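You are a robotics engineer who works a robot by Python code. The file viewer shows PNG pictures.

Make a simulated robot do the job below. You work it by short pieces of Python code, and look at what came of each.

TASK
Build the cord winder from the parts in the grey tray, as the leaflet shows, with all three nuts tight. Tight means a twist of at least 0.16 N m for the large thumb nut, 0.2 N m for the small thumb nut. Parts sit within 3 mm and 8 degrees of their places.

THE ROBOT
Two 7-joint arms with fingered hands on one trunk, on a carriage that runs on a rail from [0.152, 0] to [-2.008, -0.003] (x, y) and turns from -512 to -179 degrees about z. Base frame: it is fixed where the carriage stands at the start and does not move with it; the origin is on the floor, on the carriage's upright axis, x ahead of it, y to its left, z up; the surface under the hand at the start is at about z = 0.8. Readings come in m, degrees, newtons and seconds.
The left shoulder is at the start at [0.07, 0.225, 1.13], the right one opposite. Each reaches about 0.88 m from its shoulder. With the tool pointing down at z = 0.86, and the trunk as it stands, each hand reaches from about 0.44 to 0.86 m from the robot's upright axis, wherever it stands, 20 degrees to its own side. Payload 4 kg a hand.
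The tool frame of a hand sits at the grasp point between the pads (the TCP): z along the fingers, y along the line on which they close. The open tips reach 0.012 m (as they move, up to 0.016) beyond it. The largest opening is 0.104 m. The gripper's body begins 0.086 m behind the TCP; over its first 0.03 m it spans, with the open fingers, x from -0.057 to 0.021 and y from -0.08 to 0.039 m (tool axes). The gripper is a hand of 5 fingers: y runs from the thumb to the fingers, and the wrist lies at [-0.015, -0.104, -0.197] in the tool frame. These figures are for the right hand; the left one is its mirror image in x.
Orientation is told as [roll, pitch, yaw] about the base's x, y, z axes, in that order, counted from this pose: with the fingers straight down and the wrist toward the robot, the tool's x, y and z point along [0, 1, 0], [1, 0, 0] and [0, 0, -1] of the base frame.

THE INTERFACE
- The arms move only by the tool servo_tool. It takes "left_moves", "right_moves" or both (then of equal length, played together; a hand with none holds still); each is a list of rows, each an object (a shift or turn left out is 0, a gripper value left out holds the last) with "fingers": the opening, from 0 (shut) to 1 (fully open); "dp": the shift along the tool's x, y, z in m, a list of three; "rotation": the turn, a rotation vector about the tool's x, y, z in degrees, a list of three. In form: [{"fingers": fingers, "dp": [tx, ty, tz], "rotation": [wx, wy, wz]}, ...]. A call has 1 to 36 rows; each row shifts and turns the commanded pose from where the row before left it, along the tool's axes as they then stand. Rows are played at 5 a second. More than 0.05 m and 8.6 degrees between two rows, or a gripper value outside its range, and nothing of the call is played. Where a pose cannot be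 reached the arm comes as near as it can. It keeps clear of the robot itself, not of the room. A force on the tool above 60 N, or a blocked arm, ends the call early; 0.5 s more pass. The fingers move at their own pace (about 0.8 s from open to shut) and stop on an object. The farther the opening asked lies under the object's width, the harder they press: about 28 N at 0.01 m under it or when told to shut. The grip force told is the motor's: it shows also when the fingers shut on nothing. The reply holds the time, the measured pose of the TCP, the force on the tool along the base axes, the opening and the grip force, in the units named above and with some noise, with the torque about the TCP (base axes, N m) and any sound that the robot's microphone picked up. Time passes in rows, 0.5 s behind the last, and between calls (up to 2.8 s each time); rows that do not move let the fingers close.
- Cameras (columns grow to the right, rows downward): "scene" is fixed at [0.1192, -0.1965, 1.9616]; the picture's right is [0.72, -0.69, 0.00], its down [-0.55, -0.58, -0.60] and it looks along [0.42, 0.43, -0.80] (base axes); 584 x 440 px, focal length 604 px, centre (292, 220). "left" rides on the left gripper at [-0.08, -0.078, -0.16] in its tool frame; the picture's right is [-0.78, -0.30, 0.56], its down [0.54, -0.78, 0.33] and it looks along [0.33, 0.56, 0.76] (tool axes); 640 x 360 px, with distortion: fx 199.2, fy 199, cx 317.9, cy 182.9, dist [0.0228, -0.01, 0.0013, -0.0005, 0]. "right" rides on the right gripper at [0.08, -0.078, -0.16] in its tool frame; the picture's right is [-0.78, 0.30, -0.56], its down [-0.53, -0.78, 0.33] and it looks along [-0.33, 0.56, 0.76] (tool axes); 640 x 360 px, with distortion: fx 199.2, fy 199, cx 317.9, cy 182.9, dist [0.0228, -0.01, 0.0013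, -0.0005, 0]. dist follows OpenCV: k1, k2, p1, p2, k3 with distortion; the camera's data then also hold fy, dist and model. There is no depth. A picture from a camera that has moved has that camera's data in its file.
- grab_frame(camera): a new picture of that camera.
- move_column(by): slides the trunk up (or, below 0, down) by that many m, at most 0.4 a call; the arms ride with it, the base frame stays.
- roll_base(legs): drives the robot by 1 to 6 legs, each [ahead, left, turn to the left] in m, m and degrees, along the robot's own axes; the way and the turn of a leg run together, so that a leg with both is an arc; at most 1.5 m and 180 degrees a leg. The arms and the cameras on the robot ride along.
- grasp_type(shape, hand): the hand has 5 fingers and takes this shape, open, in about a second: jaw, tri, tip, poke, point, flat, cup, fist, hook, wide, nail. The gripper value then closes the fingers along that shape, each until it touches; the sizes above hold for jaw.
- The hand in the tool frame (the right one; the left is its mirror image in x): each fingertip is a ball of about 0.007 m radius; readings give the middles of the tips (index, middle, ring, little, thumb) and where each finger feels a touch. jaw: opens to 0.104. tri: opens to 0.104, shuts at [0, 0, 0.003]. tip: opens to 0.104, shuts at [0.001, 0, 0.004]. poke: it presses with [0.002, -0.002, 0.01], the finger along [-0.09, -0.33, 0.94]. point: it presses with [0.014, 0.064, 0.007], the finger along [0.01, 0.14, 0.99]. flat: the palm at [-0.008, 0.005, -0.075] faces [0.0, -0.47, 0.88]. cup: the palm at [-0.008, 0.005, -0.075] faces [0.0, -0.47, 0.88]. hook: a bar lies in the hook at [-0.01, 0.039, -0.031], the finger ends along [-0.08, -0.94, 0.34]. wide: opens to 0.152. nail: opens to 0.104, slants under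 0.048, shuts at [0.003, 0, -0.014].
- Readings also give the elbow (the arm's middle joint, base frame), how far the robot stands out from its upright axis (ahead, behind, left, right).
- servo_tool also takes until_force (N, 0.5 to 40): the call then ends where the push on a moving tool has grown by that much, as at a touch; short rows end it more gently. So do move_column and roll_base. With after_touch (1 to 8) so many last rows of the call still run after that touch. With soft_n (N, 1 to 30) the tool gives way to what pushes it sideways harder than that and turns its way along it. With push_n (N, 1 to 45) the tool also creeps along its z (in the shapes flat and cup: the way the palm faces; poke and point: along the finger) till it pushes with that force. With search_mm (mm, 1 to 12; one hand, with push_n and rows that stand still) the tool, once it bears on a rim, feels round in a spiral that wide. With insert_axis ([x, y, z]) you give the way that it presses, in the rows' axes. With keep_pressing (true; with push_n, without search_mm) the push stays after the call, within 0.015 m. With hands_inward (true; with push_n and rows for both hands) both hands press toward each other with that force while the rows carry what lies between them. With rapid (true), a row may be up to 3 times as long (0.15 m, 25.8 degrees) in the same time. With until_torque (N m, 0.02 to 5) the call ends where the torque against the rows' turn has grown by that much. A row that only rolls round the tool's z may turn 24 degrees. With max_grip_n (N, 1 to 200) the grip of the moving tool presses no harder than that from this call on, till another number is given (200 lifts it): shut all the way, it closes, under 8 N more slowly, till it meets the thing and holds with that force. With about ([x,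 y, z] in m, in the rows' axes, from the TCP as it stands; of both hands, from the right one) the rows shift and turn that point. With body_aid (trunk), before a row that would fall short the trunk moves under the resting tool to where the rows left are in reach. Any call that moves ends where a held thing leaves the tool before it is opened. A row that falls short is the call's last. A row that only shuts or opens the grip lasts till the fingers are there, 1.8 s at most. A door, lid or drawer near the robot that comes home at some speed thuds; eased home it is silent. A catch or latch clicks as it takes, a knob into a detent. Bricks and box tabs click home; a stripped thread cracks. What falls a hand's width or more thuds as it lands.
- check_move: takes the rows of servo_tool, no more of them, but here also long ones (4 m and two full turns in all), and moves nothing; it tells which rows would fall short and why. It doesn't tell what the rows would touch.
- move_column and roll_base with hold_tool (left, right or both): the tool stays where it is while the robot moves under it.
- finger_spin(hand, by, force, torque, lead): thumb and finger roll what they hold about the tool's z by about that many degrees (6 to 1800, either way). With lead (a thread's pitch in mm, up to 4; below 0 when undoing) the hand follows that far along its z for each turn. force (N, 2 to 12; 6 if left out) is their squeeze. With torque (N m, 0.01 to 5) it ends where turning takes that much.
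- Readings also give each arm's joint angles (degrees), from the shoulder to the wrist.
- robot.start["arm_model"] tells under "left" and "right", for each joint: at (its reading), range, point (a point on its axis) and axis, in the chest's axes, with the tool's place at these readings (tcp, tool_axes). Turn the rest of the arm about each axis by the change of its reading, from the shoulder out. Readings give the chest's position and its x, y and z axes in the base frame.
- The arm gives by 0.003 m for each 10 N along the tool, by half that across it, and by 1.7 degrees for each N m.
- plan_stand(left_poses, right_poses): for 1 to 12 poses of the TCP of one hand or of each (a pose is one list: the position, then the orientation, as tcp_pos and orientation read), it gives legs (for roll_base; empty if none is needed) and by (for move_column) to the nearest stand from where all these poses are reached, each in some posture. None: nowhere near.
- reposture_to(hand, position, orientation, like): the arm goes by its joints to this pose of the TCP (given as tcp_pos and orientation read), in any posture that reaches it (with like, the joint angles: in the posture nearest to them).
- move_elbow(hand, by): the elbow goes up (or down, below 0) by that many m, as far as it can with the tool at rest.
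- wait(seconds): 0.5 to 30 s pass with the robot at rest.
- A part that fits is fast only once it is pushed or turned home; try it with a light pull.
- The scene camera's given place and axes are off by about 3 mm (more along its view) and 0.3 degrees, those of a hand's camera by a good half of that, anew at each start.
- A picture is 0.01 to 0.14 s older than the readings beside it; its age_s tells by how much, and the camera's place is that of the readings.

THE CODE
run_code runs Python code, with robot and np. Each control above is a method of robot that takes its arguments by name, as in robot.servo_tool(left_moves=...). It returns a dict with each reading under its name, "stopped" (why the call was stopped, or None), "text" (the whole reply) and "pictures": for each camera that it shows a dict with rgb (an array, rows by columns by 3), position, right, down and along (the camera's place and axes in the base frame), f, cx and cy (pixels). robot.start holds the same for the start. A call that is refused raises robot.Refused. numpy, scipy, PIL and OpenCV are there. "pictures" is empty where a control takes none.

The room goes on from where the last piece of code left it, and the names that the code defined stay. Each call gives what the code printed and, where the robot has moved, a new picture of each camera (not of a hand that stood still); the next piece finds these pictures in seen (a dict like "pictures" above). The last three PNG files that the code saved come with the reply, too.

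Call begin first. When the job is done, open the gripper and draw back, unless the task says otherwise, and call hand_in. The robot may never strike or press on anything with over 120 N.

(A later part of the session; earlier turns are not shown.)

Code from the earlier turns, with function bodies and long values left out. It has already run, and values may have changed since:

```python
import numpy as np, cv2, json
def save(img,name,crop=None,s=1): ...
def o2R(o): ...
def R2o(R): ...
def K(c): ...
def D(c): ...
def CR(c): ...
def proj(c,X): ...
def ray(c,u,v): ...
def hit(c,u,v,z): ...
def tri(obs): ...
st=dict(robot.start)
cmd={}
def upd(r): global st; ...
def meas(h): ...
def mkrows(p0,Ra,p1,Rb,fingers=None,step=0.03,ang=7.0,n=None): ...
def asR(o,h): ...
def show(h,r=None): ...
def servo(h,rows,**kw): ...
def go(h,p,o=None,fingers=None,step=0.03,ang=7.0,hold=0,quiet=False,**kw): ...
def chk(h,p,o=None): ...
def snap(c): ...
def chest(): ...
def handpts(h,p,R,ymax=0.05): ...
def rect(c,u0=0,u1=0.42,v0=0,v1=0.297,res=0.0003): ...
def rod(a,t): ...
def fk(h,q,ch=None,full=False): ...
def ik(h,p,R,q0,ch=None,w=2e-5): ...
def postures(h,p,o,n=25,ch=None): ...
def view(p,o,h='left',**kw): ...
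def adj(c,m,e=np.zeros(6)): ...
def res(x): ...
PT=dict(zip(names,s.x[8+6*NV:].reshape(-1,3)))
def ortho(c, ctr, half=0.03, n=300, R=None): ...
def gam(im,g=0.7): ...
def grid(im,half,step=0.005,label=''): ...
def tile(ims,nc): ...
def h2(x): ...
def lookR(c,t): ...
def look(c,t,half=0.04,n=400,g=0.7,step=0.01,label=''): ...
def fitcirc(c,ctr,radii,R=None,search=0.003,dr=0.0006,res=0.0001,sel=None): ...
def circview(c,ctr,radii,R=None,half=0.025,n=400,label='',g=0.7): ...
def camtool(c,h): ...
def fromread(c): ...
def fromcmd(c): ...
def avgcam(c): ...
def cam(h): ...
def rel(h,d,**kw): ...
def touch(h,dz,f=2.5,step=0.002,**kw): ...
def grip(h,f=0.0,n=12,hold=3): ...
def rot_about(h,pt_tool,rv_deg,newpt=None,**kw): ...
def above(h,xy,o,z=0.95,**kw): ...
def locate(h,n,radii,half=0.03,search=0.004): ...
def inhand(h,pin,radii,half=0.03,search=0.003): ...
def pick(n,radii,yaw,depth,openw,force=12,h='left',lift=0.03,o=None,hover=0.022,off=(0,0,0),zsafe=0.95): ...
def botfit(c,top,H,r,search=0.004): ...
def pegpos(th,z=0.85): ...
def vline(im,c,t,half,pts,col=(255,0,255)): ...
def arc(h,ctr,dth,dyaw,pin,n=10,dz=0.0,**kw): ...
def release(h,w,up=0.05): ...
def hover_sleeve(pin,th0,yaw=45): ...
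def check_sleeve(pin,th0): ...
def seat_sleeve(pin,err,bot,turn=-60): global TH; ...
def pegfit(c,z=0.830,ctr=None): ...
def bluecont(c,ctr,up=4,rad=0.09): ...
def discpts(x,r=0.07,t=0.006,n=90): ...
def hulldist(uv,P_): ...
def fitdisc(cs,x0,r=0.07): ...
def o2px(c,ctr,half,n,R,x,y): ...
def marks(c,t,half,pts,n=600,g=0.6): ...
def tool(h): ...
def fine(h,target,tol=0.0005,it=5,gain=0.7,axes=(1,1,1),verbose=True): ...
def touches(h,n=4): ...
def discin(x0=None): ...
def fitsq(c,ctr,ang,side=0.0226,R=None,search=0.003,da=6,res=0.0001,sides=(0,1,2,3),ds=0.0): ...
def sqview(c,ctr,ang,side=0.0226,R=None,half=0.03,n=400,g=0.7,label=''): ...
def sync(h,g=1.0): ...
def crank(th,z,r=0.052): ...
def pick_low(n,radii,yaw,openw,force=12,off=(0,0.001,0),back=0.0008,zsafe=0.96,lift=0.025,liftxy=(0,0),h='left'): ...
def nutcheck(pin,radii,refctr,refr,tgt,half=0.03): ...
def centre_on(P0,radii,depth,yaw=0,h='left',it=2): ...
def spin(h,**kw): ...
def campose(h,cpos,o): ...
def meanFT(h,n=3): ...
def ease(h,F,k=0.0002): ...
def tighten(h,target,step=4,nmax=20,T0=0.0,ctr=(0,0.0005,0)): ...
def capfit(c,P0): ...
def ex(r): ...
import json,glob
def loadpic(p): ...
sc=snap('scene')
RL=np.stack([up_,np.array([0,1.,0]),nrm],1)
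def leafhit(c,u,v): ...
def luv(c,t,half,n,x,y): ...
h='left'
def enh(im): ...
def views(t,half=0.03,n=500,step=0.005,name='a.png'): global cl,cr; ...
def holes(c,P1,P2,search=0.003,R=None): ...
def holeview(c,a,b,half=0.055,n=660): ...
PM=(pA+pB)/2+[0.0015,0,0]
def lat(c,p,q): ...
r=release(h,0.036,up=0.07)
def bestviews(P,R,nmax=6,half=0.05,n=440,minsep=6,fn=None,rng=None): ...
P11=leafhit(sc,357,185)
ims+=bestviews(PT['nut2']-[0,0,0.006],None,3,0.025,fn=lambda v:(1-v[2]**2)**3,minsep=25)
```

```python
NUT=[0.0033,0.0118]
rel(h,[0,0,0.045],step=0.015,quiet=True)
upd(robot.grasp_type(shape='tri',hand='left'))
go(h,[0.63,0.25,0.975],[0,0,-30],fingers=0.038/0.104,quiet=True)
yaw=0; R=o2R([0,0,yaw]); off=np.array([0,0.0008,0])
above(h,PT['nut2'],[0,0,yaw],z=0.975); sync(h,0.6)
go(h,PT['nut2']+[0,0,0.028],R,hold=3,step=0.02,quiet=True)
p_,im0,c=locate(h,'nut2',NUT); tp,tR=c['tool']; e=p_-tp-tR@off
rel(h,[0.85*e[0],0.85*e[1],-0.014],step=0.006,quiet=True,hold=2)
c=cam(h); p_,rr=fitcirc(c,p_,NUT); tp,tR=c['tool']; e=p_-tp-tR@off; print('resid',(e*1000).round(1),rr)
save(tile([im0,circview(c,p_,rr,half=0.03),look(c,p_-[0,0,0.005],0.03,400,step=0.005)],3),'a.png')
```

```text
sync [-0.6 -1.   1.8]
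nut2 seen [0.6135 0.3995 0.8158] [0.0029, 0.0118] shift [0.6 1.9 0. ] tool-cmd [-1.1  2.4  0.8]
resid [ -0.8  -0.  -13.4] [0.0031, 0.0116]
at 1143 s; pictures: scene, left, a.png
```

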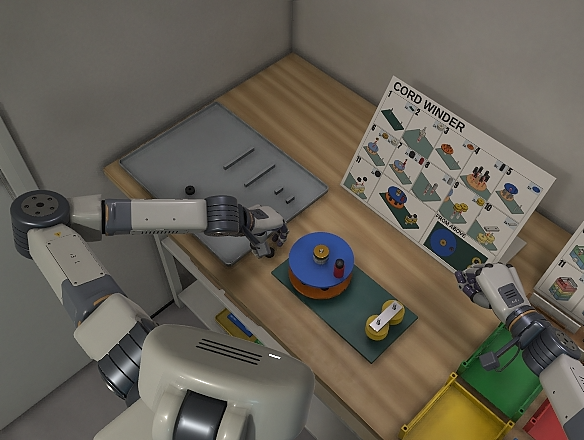

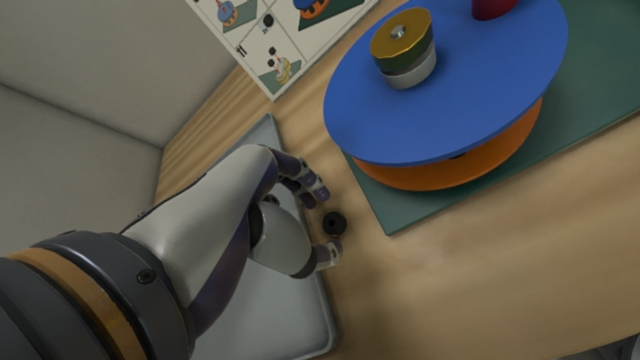

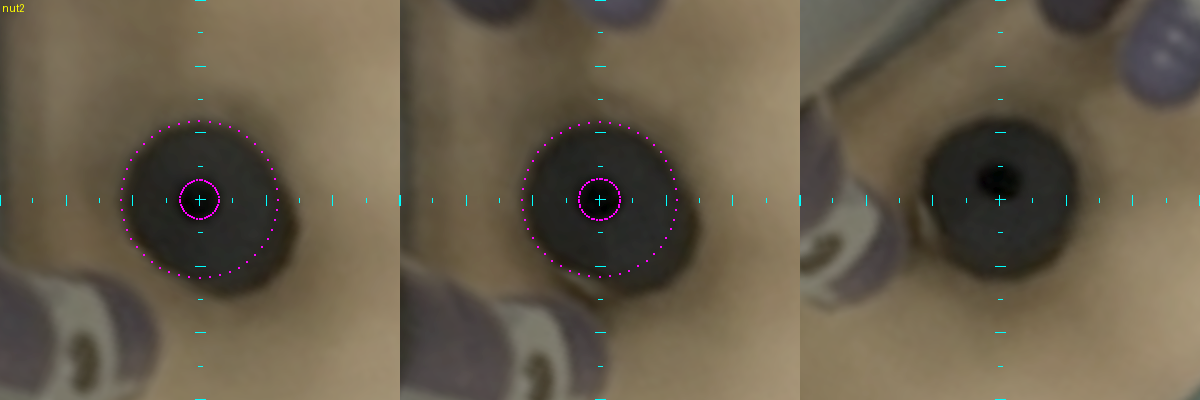

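```python
rel(h,[-0.0005,0,0],quiet=True)
r=touch(h,0.022,f=2.5,step=0.002); print(r.get('left_touch'))
assert r['left_tcp_pos'][2]<0.816
c=cam(h); tp,tR=c['tool']; p_,rr=fitcirc(c,p_,NUT); print(p_,rr,(p_-tp)@tR)
rel(h,[0,0,0.0015],quiet=True)
r=grip(h,0.0,10); assert not r['stopped']
c=cam(h); tp,tR=c['tool']; pin=(p_-tp)@tR
r=rel(h,[0,0,0.025],step=0.005,hold=2); print(r.get('left_touch'))
pin,im2,c=inhand(h,pin,NUT); tp,tR=c['tool']; pb=botfit(c,tp+tR@pin,0.010,0.0118); print((pb-tp)@tR)
save(tile([im2,look(c,tp-[0,0,0.003],0.03,400,step=0.005)],2),'a.png')
```

```text
left t 1146.6 p [0.6118, 0.397, 0.8114] o [0.2, -0.2, 0.2] F [-0.5, 0.4, -0.3] T [0.01, -0.01, -0.04] gap 0.0375 gf 0.1 stop stopped in row 11 (left hand): the force on the tool changed by as much as was asked; the commanded pose now lies on the row's line, as far along as the tool got
None
[0.6126 0.3979 0.8158] [0.0031, 0.0116] [ 0.0004  0.001  -0.0039]
left t 1149.0 p [0.6117, 0.3976, 0.8133] o [0.2, -0.2, 0.2] F [0.3, 0.4, 0.7] T [0.0, -0.02, 0.03] gap 0.0152 gf 7.9 stop None
[[-0.0093, 0.0149, 0.0043], [0.0091, 0.0136, 0.0034], [0.0247, -0.0069, -0.0602], [0.0364, -0.0068, -0.0666], [0.0002, -0.0155, 0.0035]] [('left_touch', [[-0.008, 0.0103, 0.004], [0.0059, 0.0085, 0.0037], None, None, [-0.001, -0.0118, 0.0027]])]
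left t 1150.7 p [0.6134, 0.3986, 0.838] o [0.2, -0.2, 0.2] F [-0.9, -0.1, 0.3] T [-0.03, 0.01, -0.06] gap 0.0145 gf 10.0 stop None
[[-0.0081, 0.0099, 0.0039], [0.0059, 0.0091, 0.0043], None, None, [-0.0018, -0.0109, 0.003]]
in hand [0.614  0.3983 0.8404] [0.0027, 0.0114] tool [ 0.0005  0.0009 -0.0024]
[0.0011 0.0011 0.0077]
at 1151 s; pictures: scene, left, a.png
```

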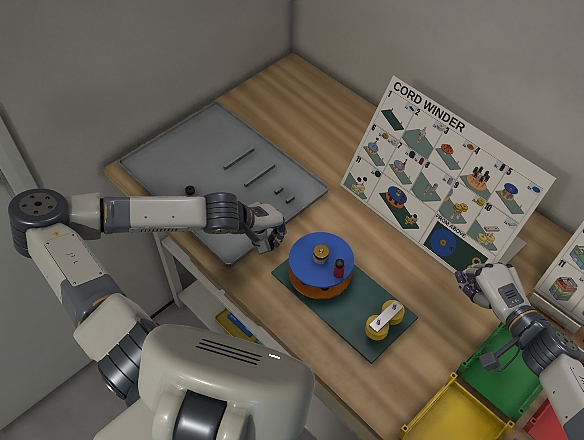

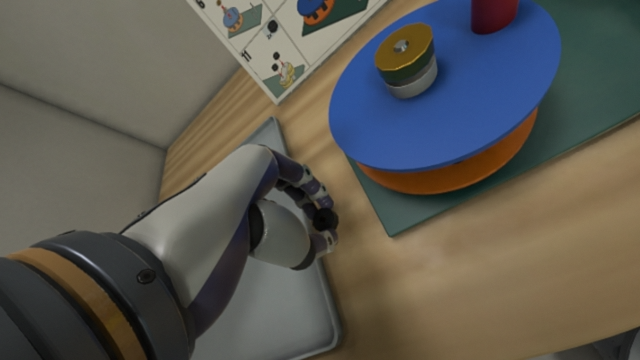

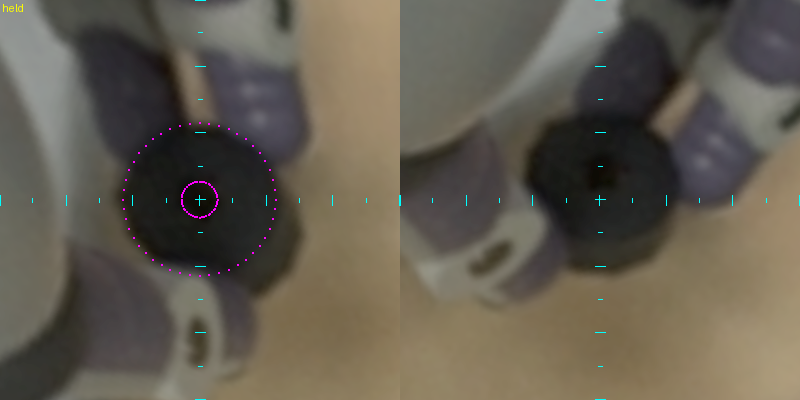

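```python
sA=np.array([0.6308,0.0905,0.883]); sB=np.array([0.6808,0.0907,0.883])
Ro=o2R([0,0,-15]); pn=np.array([0.0003,0.0006,0.0])
above(h,[0.62,0.36],[0,0,0],z=0.975)
go(h,np.r_[sB[:2]-(Ro@pn)[:2],0.975],Ro,quiet=True,hold=1); sync(h,0.6)
r=go(h,np.r_[sB[:2]-(Ro@pn)[:2],0.904],Ro,step=0.012,hold=3); print(r.get('left_touch'))
views(sB+[0,0,0.003],half=0.03,n=600);
pin,im2,c=inhand(h,pin,NUT); top=c['tool'][0]+c['tool'][1]@pin
save(tile([im2,grid(gam(ortho(c,np.r_[sB[:2],0.8655],0.03,400)),0.03,0.005,'')],2),'b.png')
```

```text
sync [-0.7  3.   2.2]
left t 1158.1 p [0.6788, 0.0906, 0.9046] o [-0.4, -0.1, -15.0] F [-0.3, -0.1, -0.5] T [0.01, -0.01, 0.0] gap 0.0134 gf 10.5 stop None
[[-0.0075, 0.011, 0.0038], [0.0057, 0.0089, 0.0034], None, None, [-0.0011, -0.0106, 0.0034]]
in hand [0.6795 0.0898 0.9072] [0.0031, 0.0114] tool [-0.0002  0.0011 -0.0023]
at 1158 s; pictures: scene, left, a.png, b.png
```

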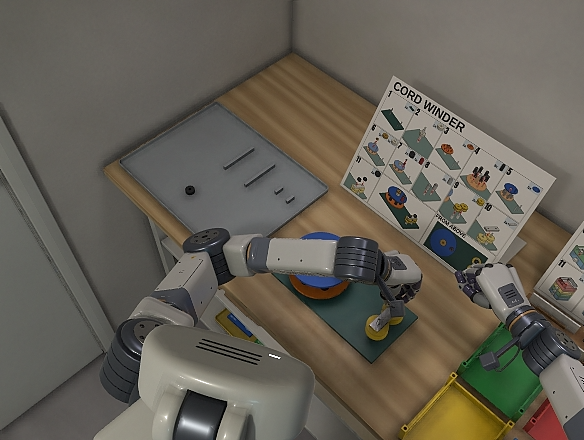

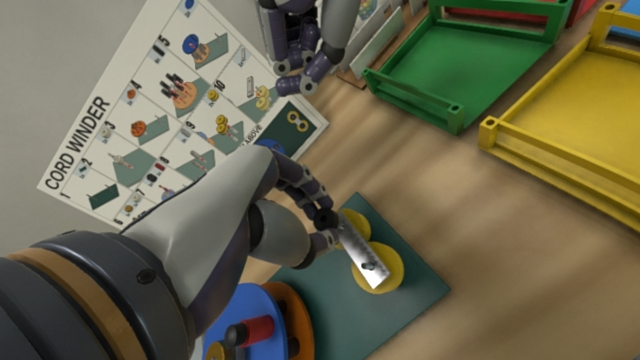

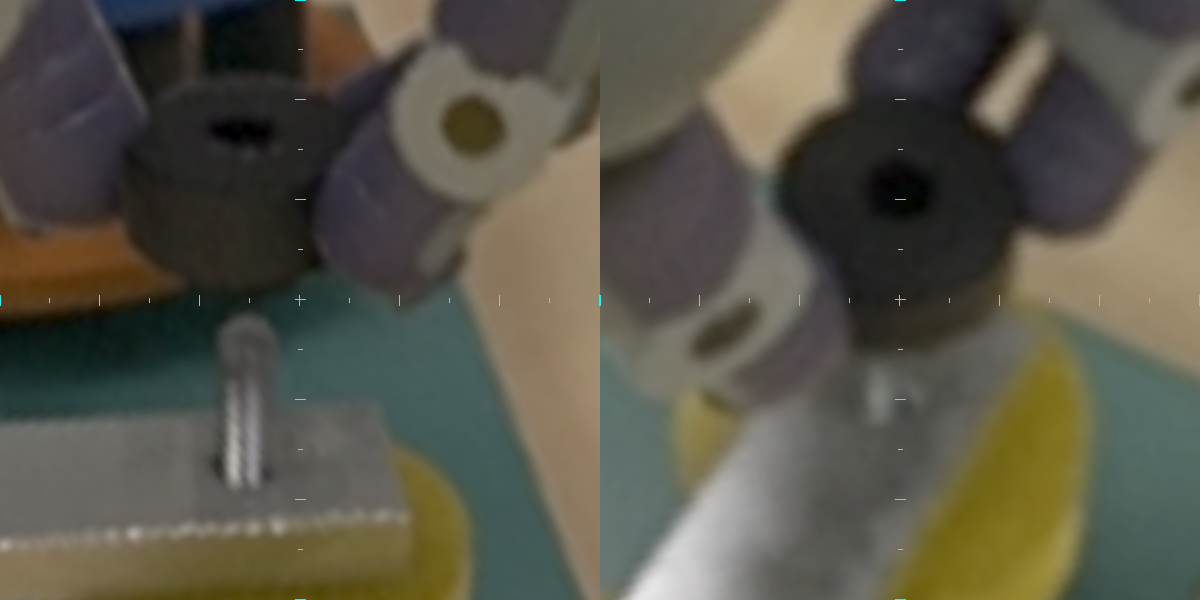

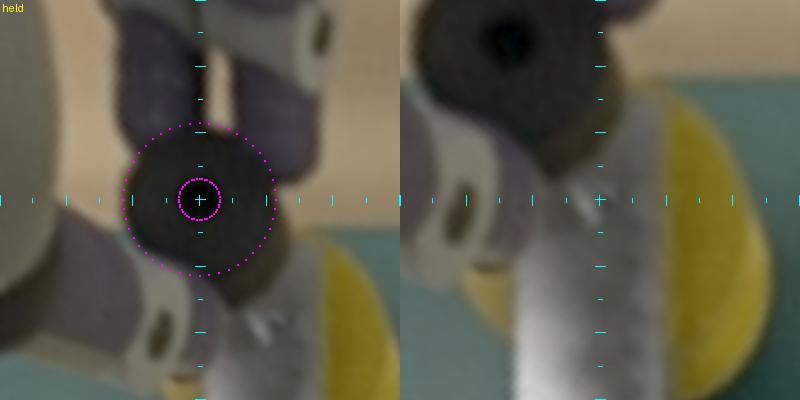

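```python
rel(h,[0.0001,0.0013,-0.005],step=0.003,until_force=2.5,hold=2)
ims=views(sB,half=0.03,n=500)
r=touch(h,0.020,f=2.5,step=0.001); print(r.get('left_touch'),ex(r))
ims2=views(sB-[0,0,0.005],half=0.03,n=500); save(tile(ims+ims2,2),'a.png')
```

```text
left t 1159.1 p [0.6796, 0.0919, 0.8998] o [-0.3, -0.1, -15.0] F [-0.1, -0.6, 0.1] T [0.02, 0.02, -0.04] gap 0.0156 gf 9.8 stop None
left t 1163.1 p [0.6795, 0.0925, 0.8841] o [-0.4, -0.1, -15.0] F [0.2, 0.9, 0.8] T [0.01, -0.01, 0.0] gap 0.0151 gf 9.7 stop stopped in row 17 (left hand): the force on the tool changed by as much as was asked; the commanded pose now lies on the row's line, as far along as the tool got
[[-0.0081, 0.0091, 0.0043], [0.005, 0.0082, 0.0027], None, None, [-0.0006, -0.0129, 0.0028]] ['left_touch: [[-0.0081, 0.0091, 0.0043], [0.005, 0.0082, 0.0027], -, -, [-0.0006, -0.0129, 0.0028]]']
at 1163 s; pictures: scene, left, a.png
```

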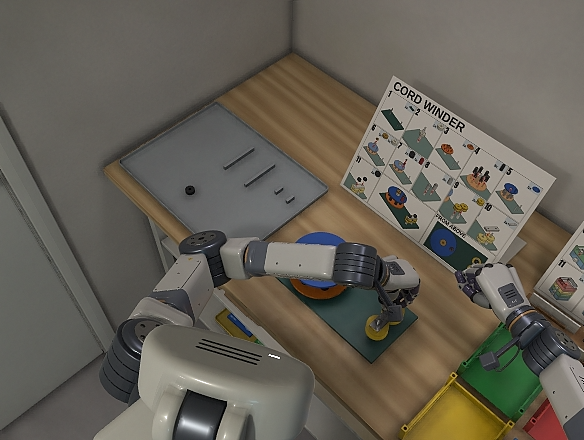

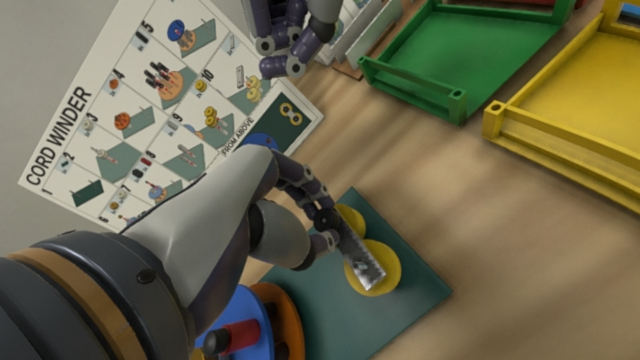

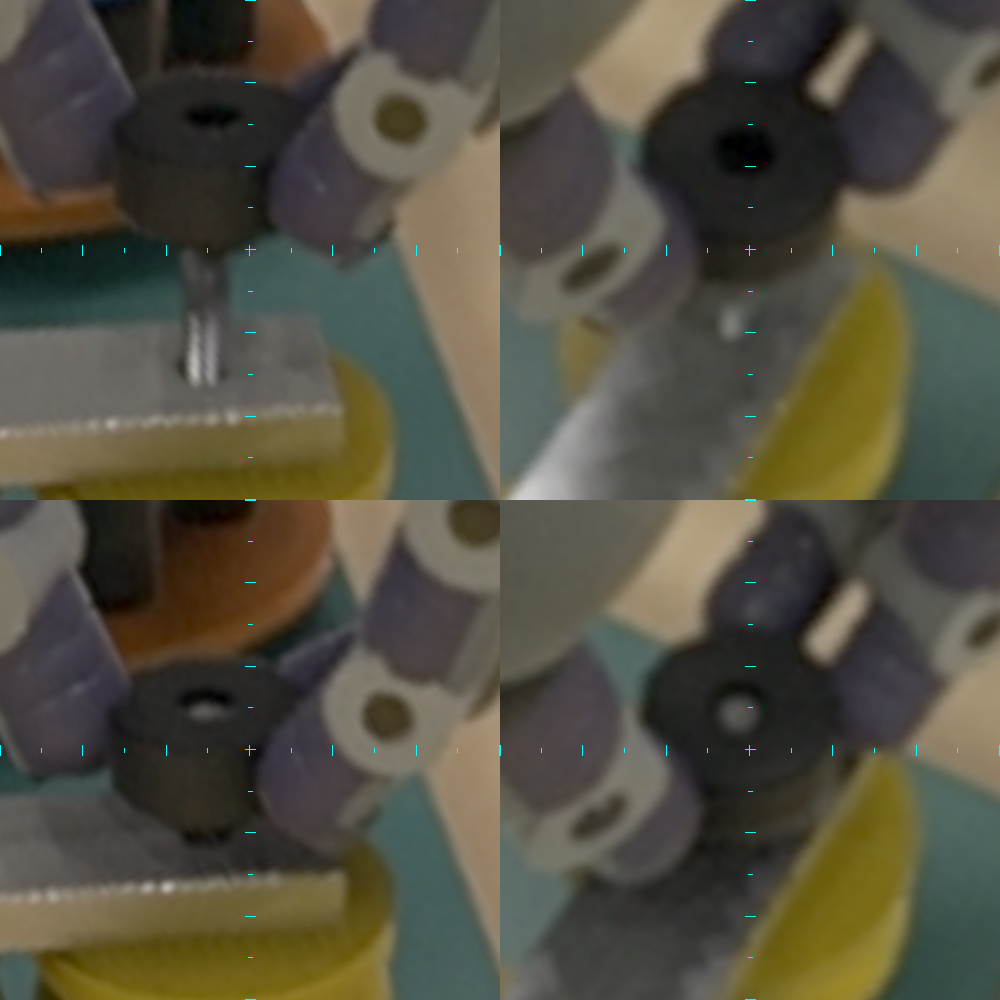

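```python
NC=[cam('right')]
r=servo(h,[{'rotation':[0,0,8]}]*10+[{}],push_n=2,until_torque=0.12,about=[-0.0002,0.0,0]); show(h,r); cmd[h]=meas(h); print(ex(r),st['left_joint angles'])
NC.append(cam('right'))
r=servo(h,[{'fingers':0.036/0.104}]+[{}]*3); show(h,r); cmd[h]=meas(h)
rel(h,[0,0,0.035],step=0.01,quiet=True)
go(h,np.r_[sB[:2],0.925],[0,0,-15],quiet=True)
upd(robot.grasp_type(shape='tip',hand='left'))
go(h,np.r_[sB[:2],0.91],[0,0,-15],fingers=0.036/0.104,hold=3)
NC.append(cam('right'))
save(tile([look(x,sB-[0,0,0.007],0.025,440,step=0.005,g=0.55) for x in NC],3),'a.png')
```

```text
left t 1165.8 p [0.68, 0.0915, 0.8832] o [0.3, -0.1, -95.1] F [-0.6, -0.8, 1.9] T [0.01, 0.01, -0.01] gap 0.014 gf 9.6 stop None
['left_touch: [[-0.0065, 0.0109, 0.0044], [0.0052, 0.0089, 0.0043], -, -, [-0.0014, -0.0116, 0.0037]]'] [58.8, 32.3, -50.2, 90.1, 90.4, -84.9, -47.6]
left t 1167.5 p [0.6796, 0.0916, 0.8822] o [0.3, -0.1, -95.0] F [-0.2, 0.0, 0.1] T [-0.03, 0.0, -0.01] gap 0.0341 gf 0.2 stop None
left t 1173.7 p [0.6808, 0.0916, 0.9106] o [0.0, 0.1, -15.0] F [0.1, 0.7, 0.0] T [0.01, 0.01, 0.0] gap 0.0406 gf 2.4 stop None
at 1174 s; pictures: scene, left, a.png
```

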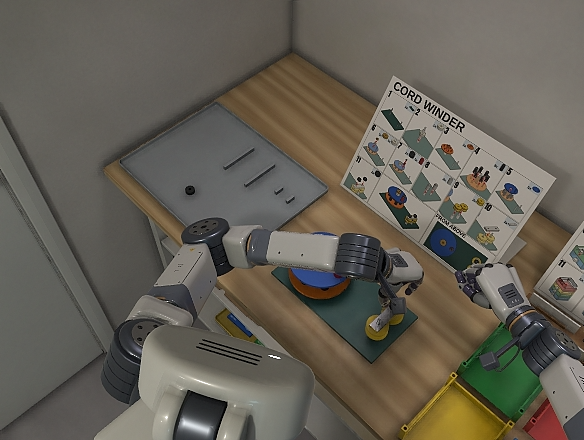

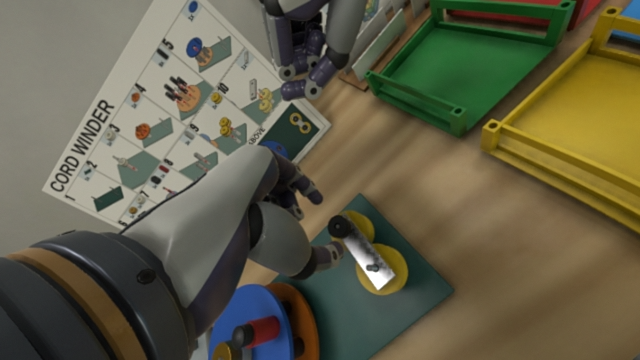

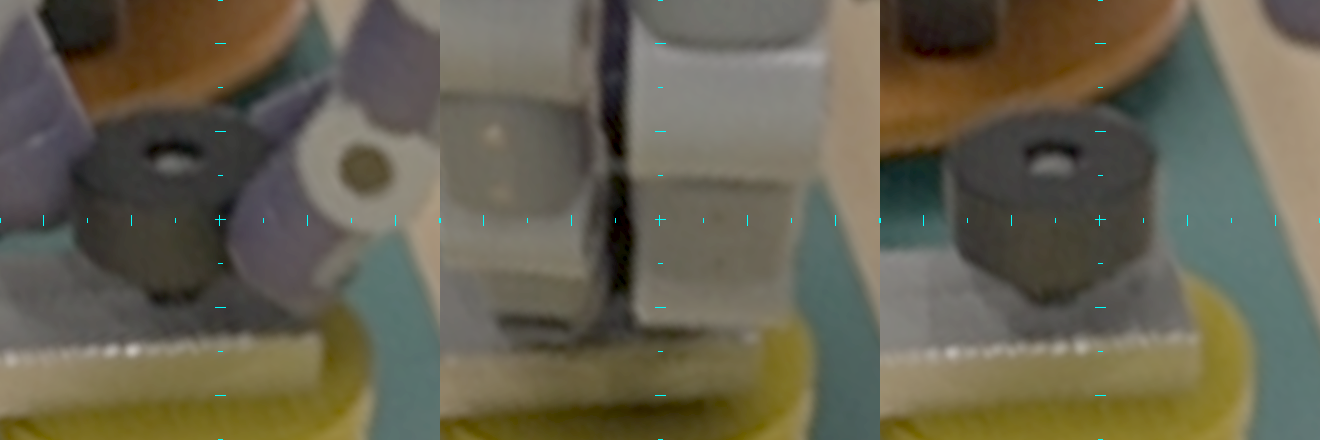

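```python
c,p_,rr=centre_on(np.r_[sB[:2],0.8858],NUT,0.0015,yaw=-15)
NC.append(cam('right'))
r=spin(h,by=360,lead=1.0,torque=0.22)
NC.append(cam('right'))
save(tile([circview(c,p_,rr,half=0.025,n=440)]+[look(x,sB-[0,0,0.007],0.025,440,step=0.005,g=0.55) for x in NC[-2:]],3),'a.png')
```

```text
sync [ 0.1  0.6 -0.2]
centre err [ -2.1   1.4 -12.8] [  0.    0.2 -15. ]
centre err [-0.4  1.   2.1] [ -0.    0.1 -15. ]
final [ 0.9  0.6 -1.3]
left t 1203.0 p [0.679, 0.0932, 0.8827] o [0.0, 0.1, -15.0] F [0.7, -0.3, 0.5] T [-0.02, 0.04, 0.0] gap 0.0267 gf 0.0 stop None
['fingers rolled: 358.0', 'strokes: 11']
at 1203 s; pictures: scene, left, a.png
```

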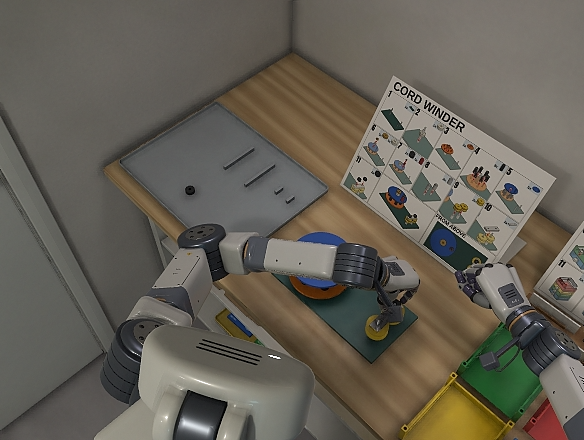

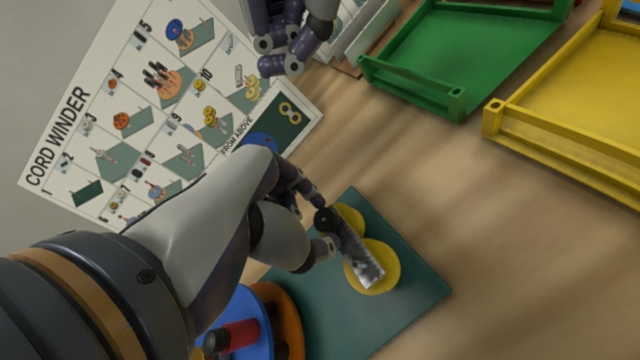

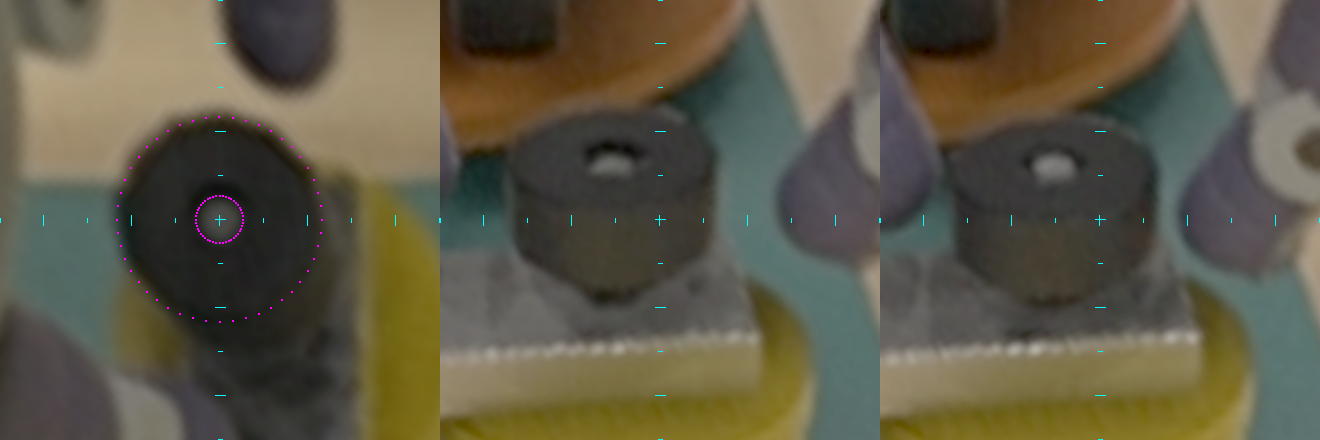

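```python
for i in range(2):
    r=spin(h,by=900,lead=1.0,torque=0.22); NC.append(cam('right'))
    if r['stopped']: break
save(tile([look(x,sB-[0,0,0.007],0.025,440,step=0.005,g=0.55) for x in NC[-3:]],3),'a.png')
```

```text
left t 1271.0 p [0.6796, 0.0919, 0.8855] o [0.4, 0.1, -73.5] F [0.6, -0.1, 0.0] T [-0.02, 0.0, 0.01] gap 0.0271 gf 0.1 stop the twist at the wrist rose to the torque asked for
['fingers rolled: 886.0', 'strokes: 25', 'stopped: the twist at the wrist rose to the torque asked for']
at 1271 s; pictures: scene, left, a.png
```

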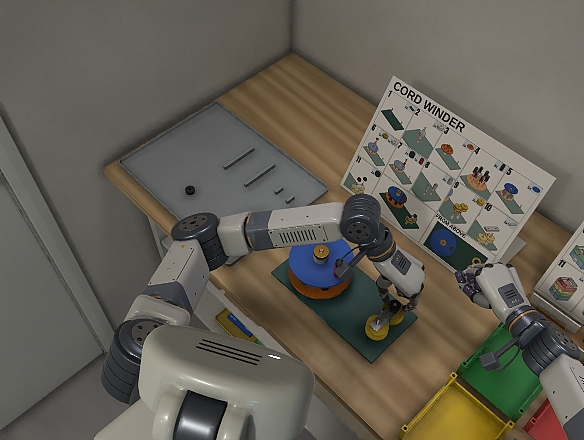

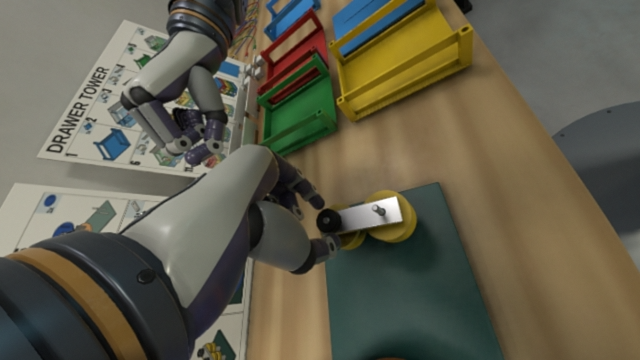

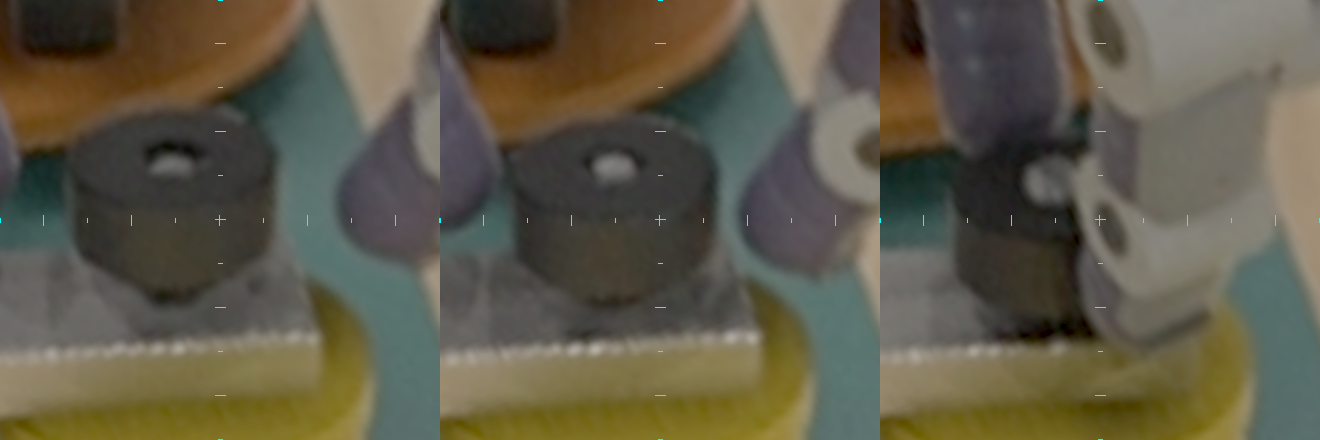

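```python
servo(h,[{'fingers':0.036/0.104}]+[{}]*2); cmd[h]=meas(h)
rel(h,[0,0,0.085],step=0.012,quiet=True)
cr=cam('right'); imr=look(cr,PM-[0,0,0.015],0.05,600,step=0.005,g=0.55)
upd(robot.grasp_type(shape='tri',hand='left'))
go(h,[0.63,0.30,0.975],[0,0,-30],fingers=0.038/0.104,quiet=True)
yaw=0; R=o2R([0,0,yaw]); off=np.array([0,0.0008,0])
above(h,PT['nut1'],[0,0,yaw],z=0.96); sync(h,0.6)
go(h,PT['nut1']+[0,0,0.028],R,hold=3,step=0.02,quiet=True)
p_,im0,c=locate(h,'nut1',NUT); tp,tR=c['tool']; e=p_-tp-tR@off
rel(h,[0.85*e[0],0.85*e[1],-0.014],step=0.006,quiet=True,hold=2)
c=cam(h); p_,rr=fitcirc(c,p_,NUT); tp,tR=c['tool']; e=p_-tp-tR@off; print('resid',(e*1000).round(1),rr)
save(tile([im0,circview(c,p_,rr,half=0.03),look(c,p_-[0,0,0.005],0.03,400,step=0.005)],3),'a.png'); save(imr,'b.png')
```

```text
sync [ 1.7 -0.3 -2. ]
nut1 seen [0.5952 0.6674 0.8196] [0.0029, 0.012] shift [0.9 0.4 0. ] tool-cmd [-0.7 -0.6  1.4]
resid [ -0.9  -0.8 -13.9] [0.0029, 0.0118]
at 1283 s; pictures: scene, left, a.png, b.png
```

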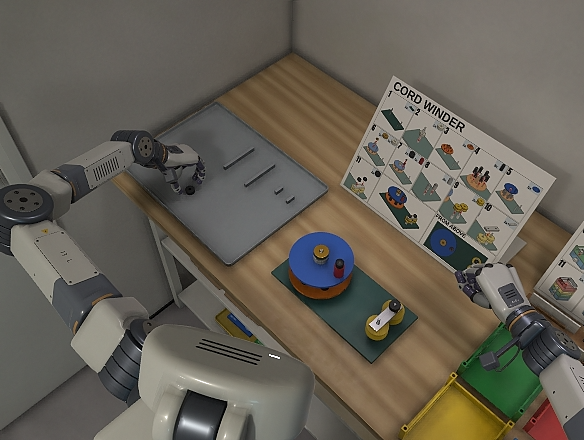

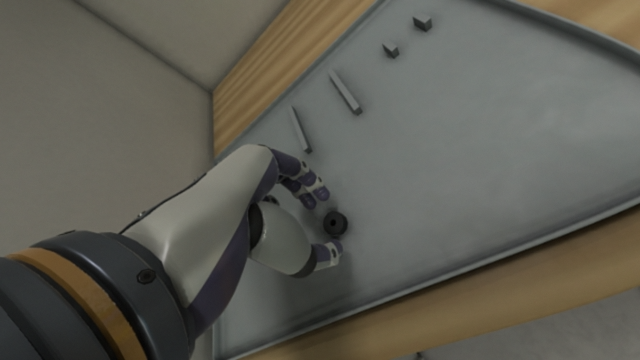

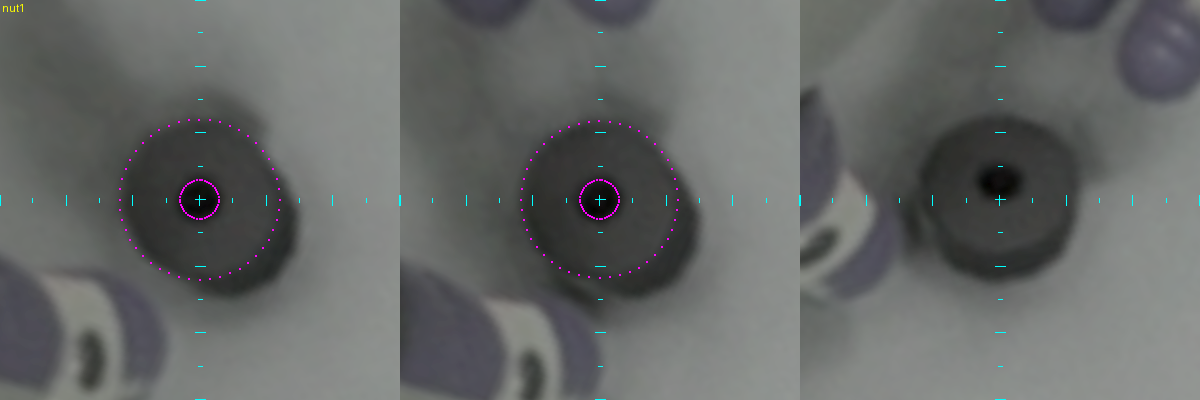

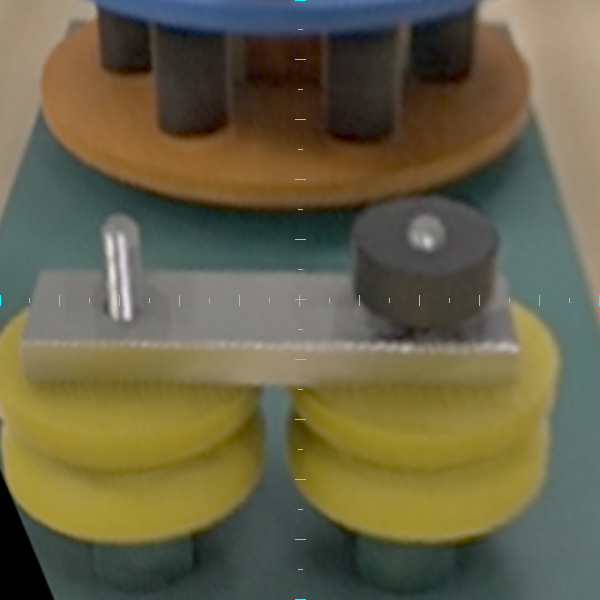

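```python
rel(h,[-0.0006,-0.0005,0],quiet=True)
r=touch(h,0.022,f=2.5,step=0.002); print(r.get('left_touch'))
assert r['left_tcp_pos'][2]<0.820
c=cam(h); tp,tR=c['tool']; p_,rr=fitcirc(c,p_,NUT); print(p_,rr,(p_-tp)@tR)
rel(h,[0,0,0.0015],quiet=True)
r=grip(h,0.0,10); assert not r['stopped']
c=cam(h); tp,tR=c['tool']; pin=(p_-tp)@tR
r=rel(h,[0,0,0.025],step=0.005,hold=2); print(r.get('left_touch')); assert sum(t is not None for t in r['left_touch'])==3
pin,im2,c=inhand(h,pin,NUT); tp,tR=c['tool']; pb=botfit(c,tp+tR@pin,0.010,0.0118); print((pb-tp)@tR)
Ro=o2R([0,0,-15]); sA=np.array([0.6303,0.0917,0.883])
above(h,[0.62,0.40],[0,0,0],z=0.975)
go(h,np.r_[sA[:2]-(Ro@pn)[:2],0.975],Ro,quiet=True,hold=1); sync(h,0.6)
r=go(h,np.r_[sA[:2]-(Ro@pn)[:2],0.903],Ro,step=0.012,hold=3); print(r.get('left_touch'),st['left_joint angles'])
views(sA+[0,0,0.003],half=0.03,n=600);
pin,im3,c=inhand(h,pin,NUT); top=c['tool'][0]+c['tool'][1]@pin
save(tile([im2,im3,grid(gam(ortho(c,np.r_[sA[:2],0.8655],0.03,400)),0.03,0.005,'')],3),'b.png')
```

```text
left t 1286.2 p [0.5933, 0.6669, 0.8163] o [0.4, 0.2, 0.0] F [0.8, 0.0, -0.5] T [-0.03, 0.02, -0.03] gap 0.039 gf 0.0 stop stopped in row 11 (left hand): the force on the tool changed by as much as was asked; the commanded pose now lies on the row's line, as far along as the tool got
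None
[0.5956 0.6673 0.8196] [0.0031, 0.012] [ 0.0004  0.002  -0.003 ]
left t 1289.0 p [0.5932, 0.667, 0.8188] o [0.4, 0.1, 0.0] F [-0.9, 0.3, 0.1] T [0.0, 0.0, -0.02] gap 0.0146 gf 9.0 stop None
[[-0.0089, 0.0161, 0.0041], [0.0088, 0.0137, 0.0036], [0.024, -0.0059, -0.064], [0.0357, -0.0069, -0.0692], [0.0005, -0.0152, 0.0032]] [('left_touch', [[-0.0079, 0.0108, 0.0048], [0.006, 0.01, 0.0042], None, None, [-0.0004, -0.0102, 0.0026]])]
left t 1290.5 p [0.5937, 0.6683, 0.8425] o [0.4, 0.1, 0.0] F [1.1, 0.5, 0.0] T [0.01, 0.0, 0.0] gap 0.0157 gf 10.1 stop None
[[-0.0064, 0.0111, 0.0038], [0.0063, 0.0089, 0.0028], None, None, [-0.0011, -0.0096, 0.0036]]
in hand [0.5961 0.6677 0.8435] [0.0031, 0.0118] tool [ 0.0002  0.0025 -0.001 ]
[0.0011 0.0025 0.009 ]
sync [0.8 1.4 1.5]
left t 1299.5 p [0.6308, 0.091, 0.9025] o [0.1, -0.1, -14.7] F [-0.1, 0.9, -0.1] T [0.02, 0.02, 0.03] gap 0.0154 gf 9.6 stop None
[[-0.0065, 0.0108, 0.0047], [0.0064, 0.0086, 0.003], None, None, [-0.0011, -0.0108, 0.003]] [54.7, 36.3, -54.5, 126.1, 40.6, -95.4, 53.5]
in hand [0.6332 0.0908 0.904 ] [0.0031, 0.0116] tool [ 0.0006  0.0023 -0.001 ]
at 1300 s; pictures: scene, left, a.png, b.png
```

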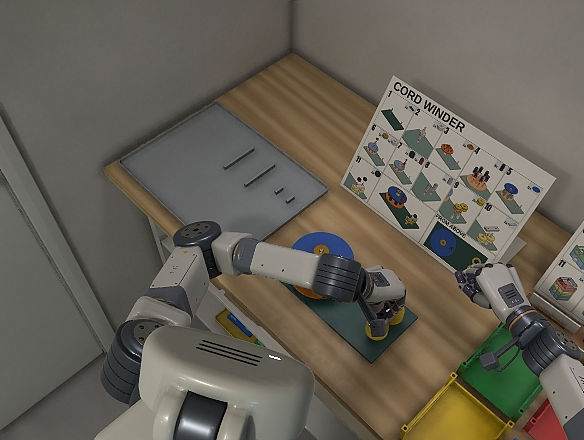

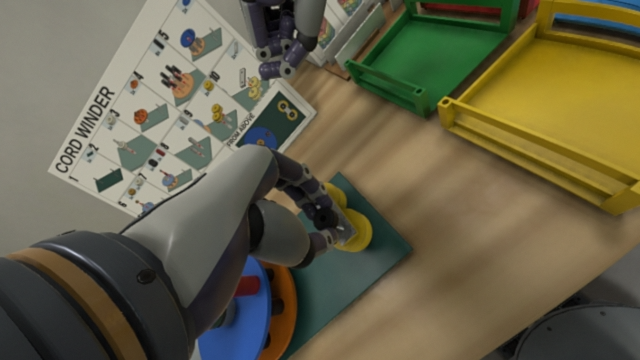

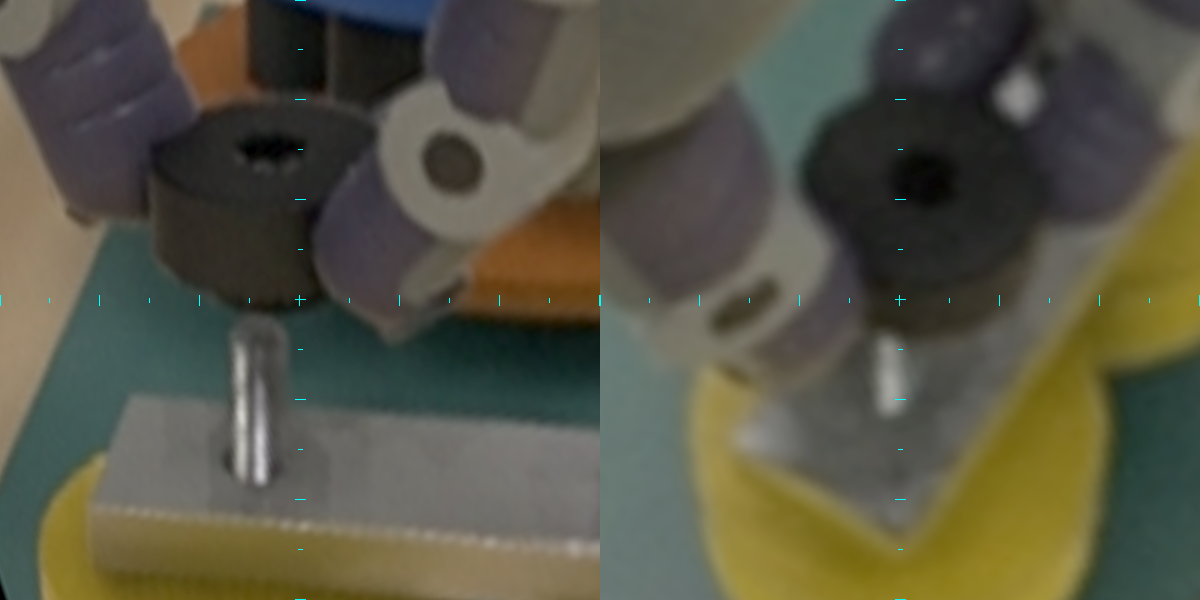

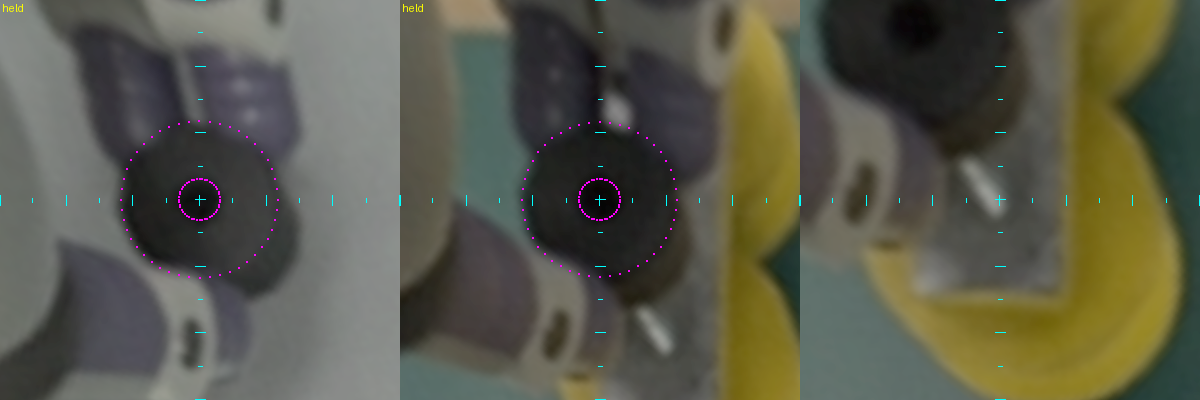

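```python
rel(h,[-0.0016,0.0027,-0.003],step=0.002,until_force=2.5,hold=2)
ims=views(sA,half=0.03,n=600)
pin,im3,c=inhand(h,pin,NUT); top=c['tool'][0]+c['tool'][1]@pin
save(grid(gam(ortho(c,np.r_[top[:2],0.8655],0.03,600)),0.03,0.005,''),'b.png')
```

```text
left t 1300.7 p [0.6304, 0.0939, 0.9007] o [0.0, -0.1, -14.7] F [-0.1, -0.3, -0.4] T [-0.02, 0.0, 0.01] gap 0.0154 gf 10.0 stop None
in hand [0.6326 0.0942 0.9017] [0.0031, 0.0116] tool [ 0.0006  0.0023 -0.001 ]
at 1301 s; pictures: scene, left, a.png, b.png
```

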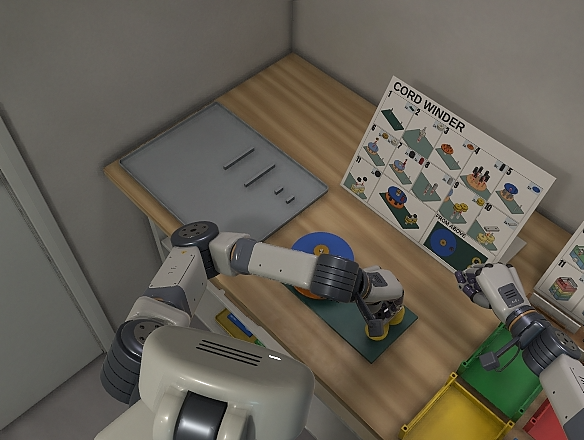

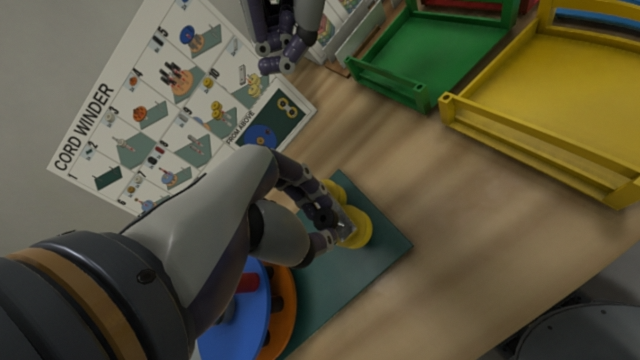

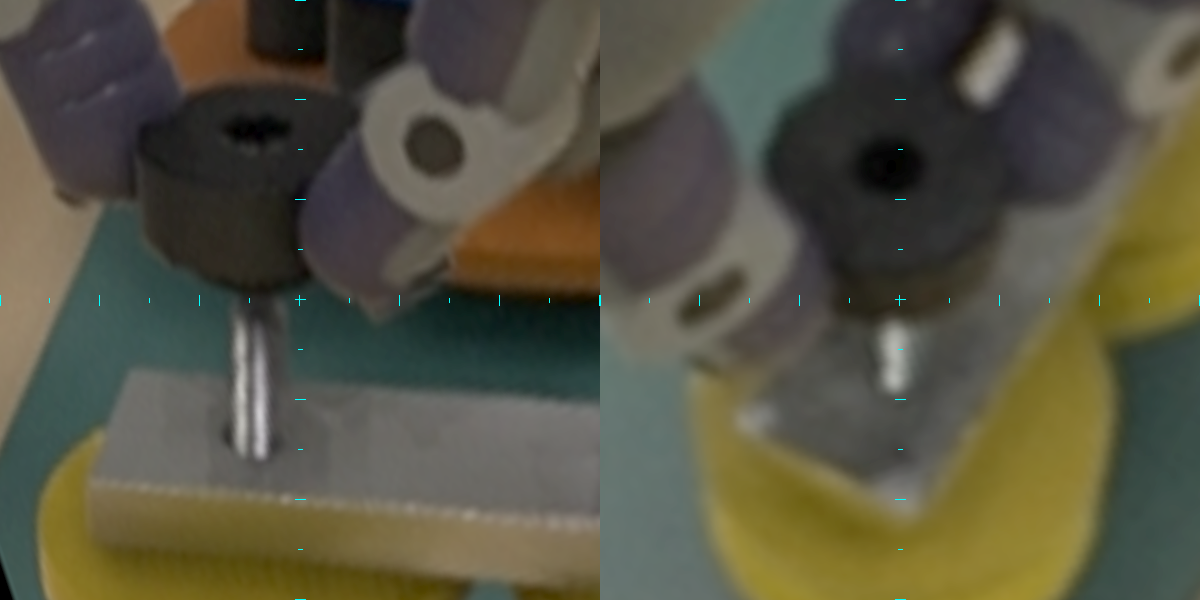

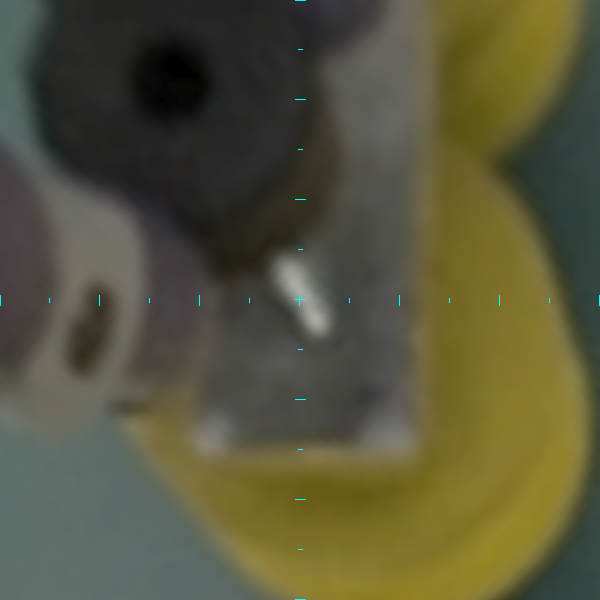

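```python
rel(h,[0.0001,-0.0007,0],quiet=True)
r=touch(h,0.021,f=2.5,step=0.001); print(ex(r))
ims2=views(sA-[0,0,0.005],half=0.03,n=500)
```

```text
left t 1305.8 p [0.6286, 0.0926, 0.8846] o [0.1, -0.1, -14.7] F [-0.8, 0.6, 1.5] T [0.02, 0.01, 0.01] gap 0.0146 gf 9.6 stop stopped in row 20 (left hand): the force on the tool changed by as much as was asked; the commanded pose now lies on the row's line, as far along as the tool got
['left_touch: [[-0.008, 0.011, 0.0033], [0.0056, 0.0091, 0.0036], -, -, [-0.001, -0.0099, 0.0033]]']
at 1306 s; pictures: scene, left, a.png
```

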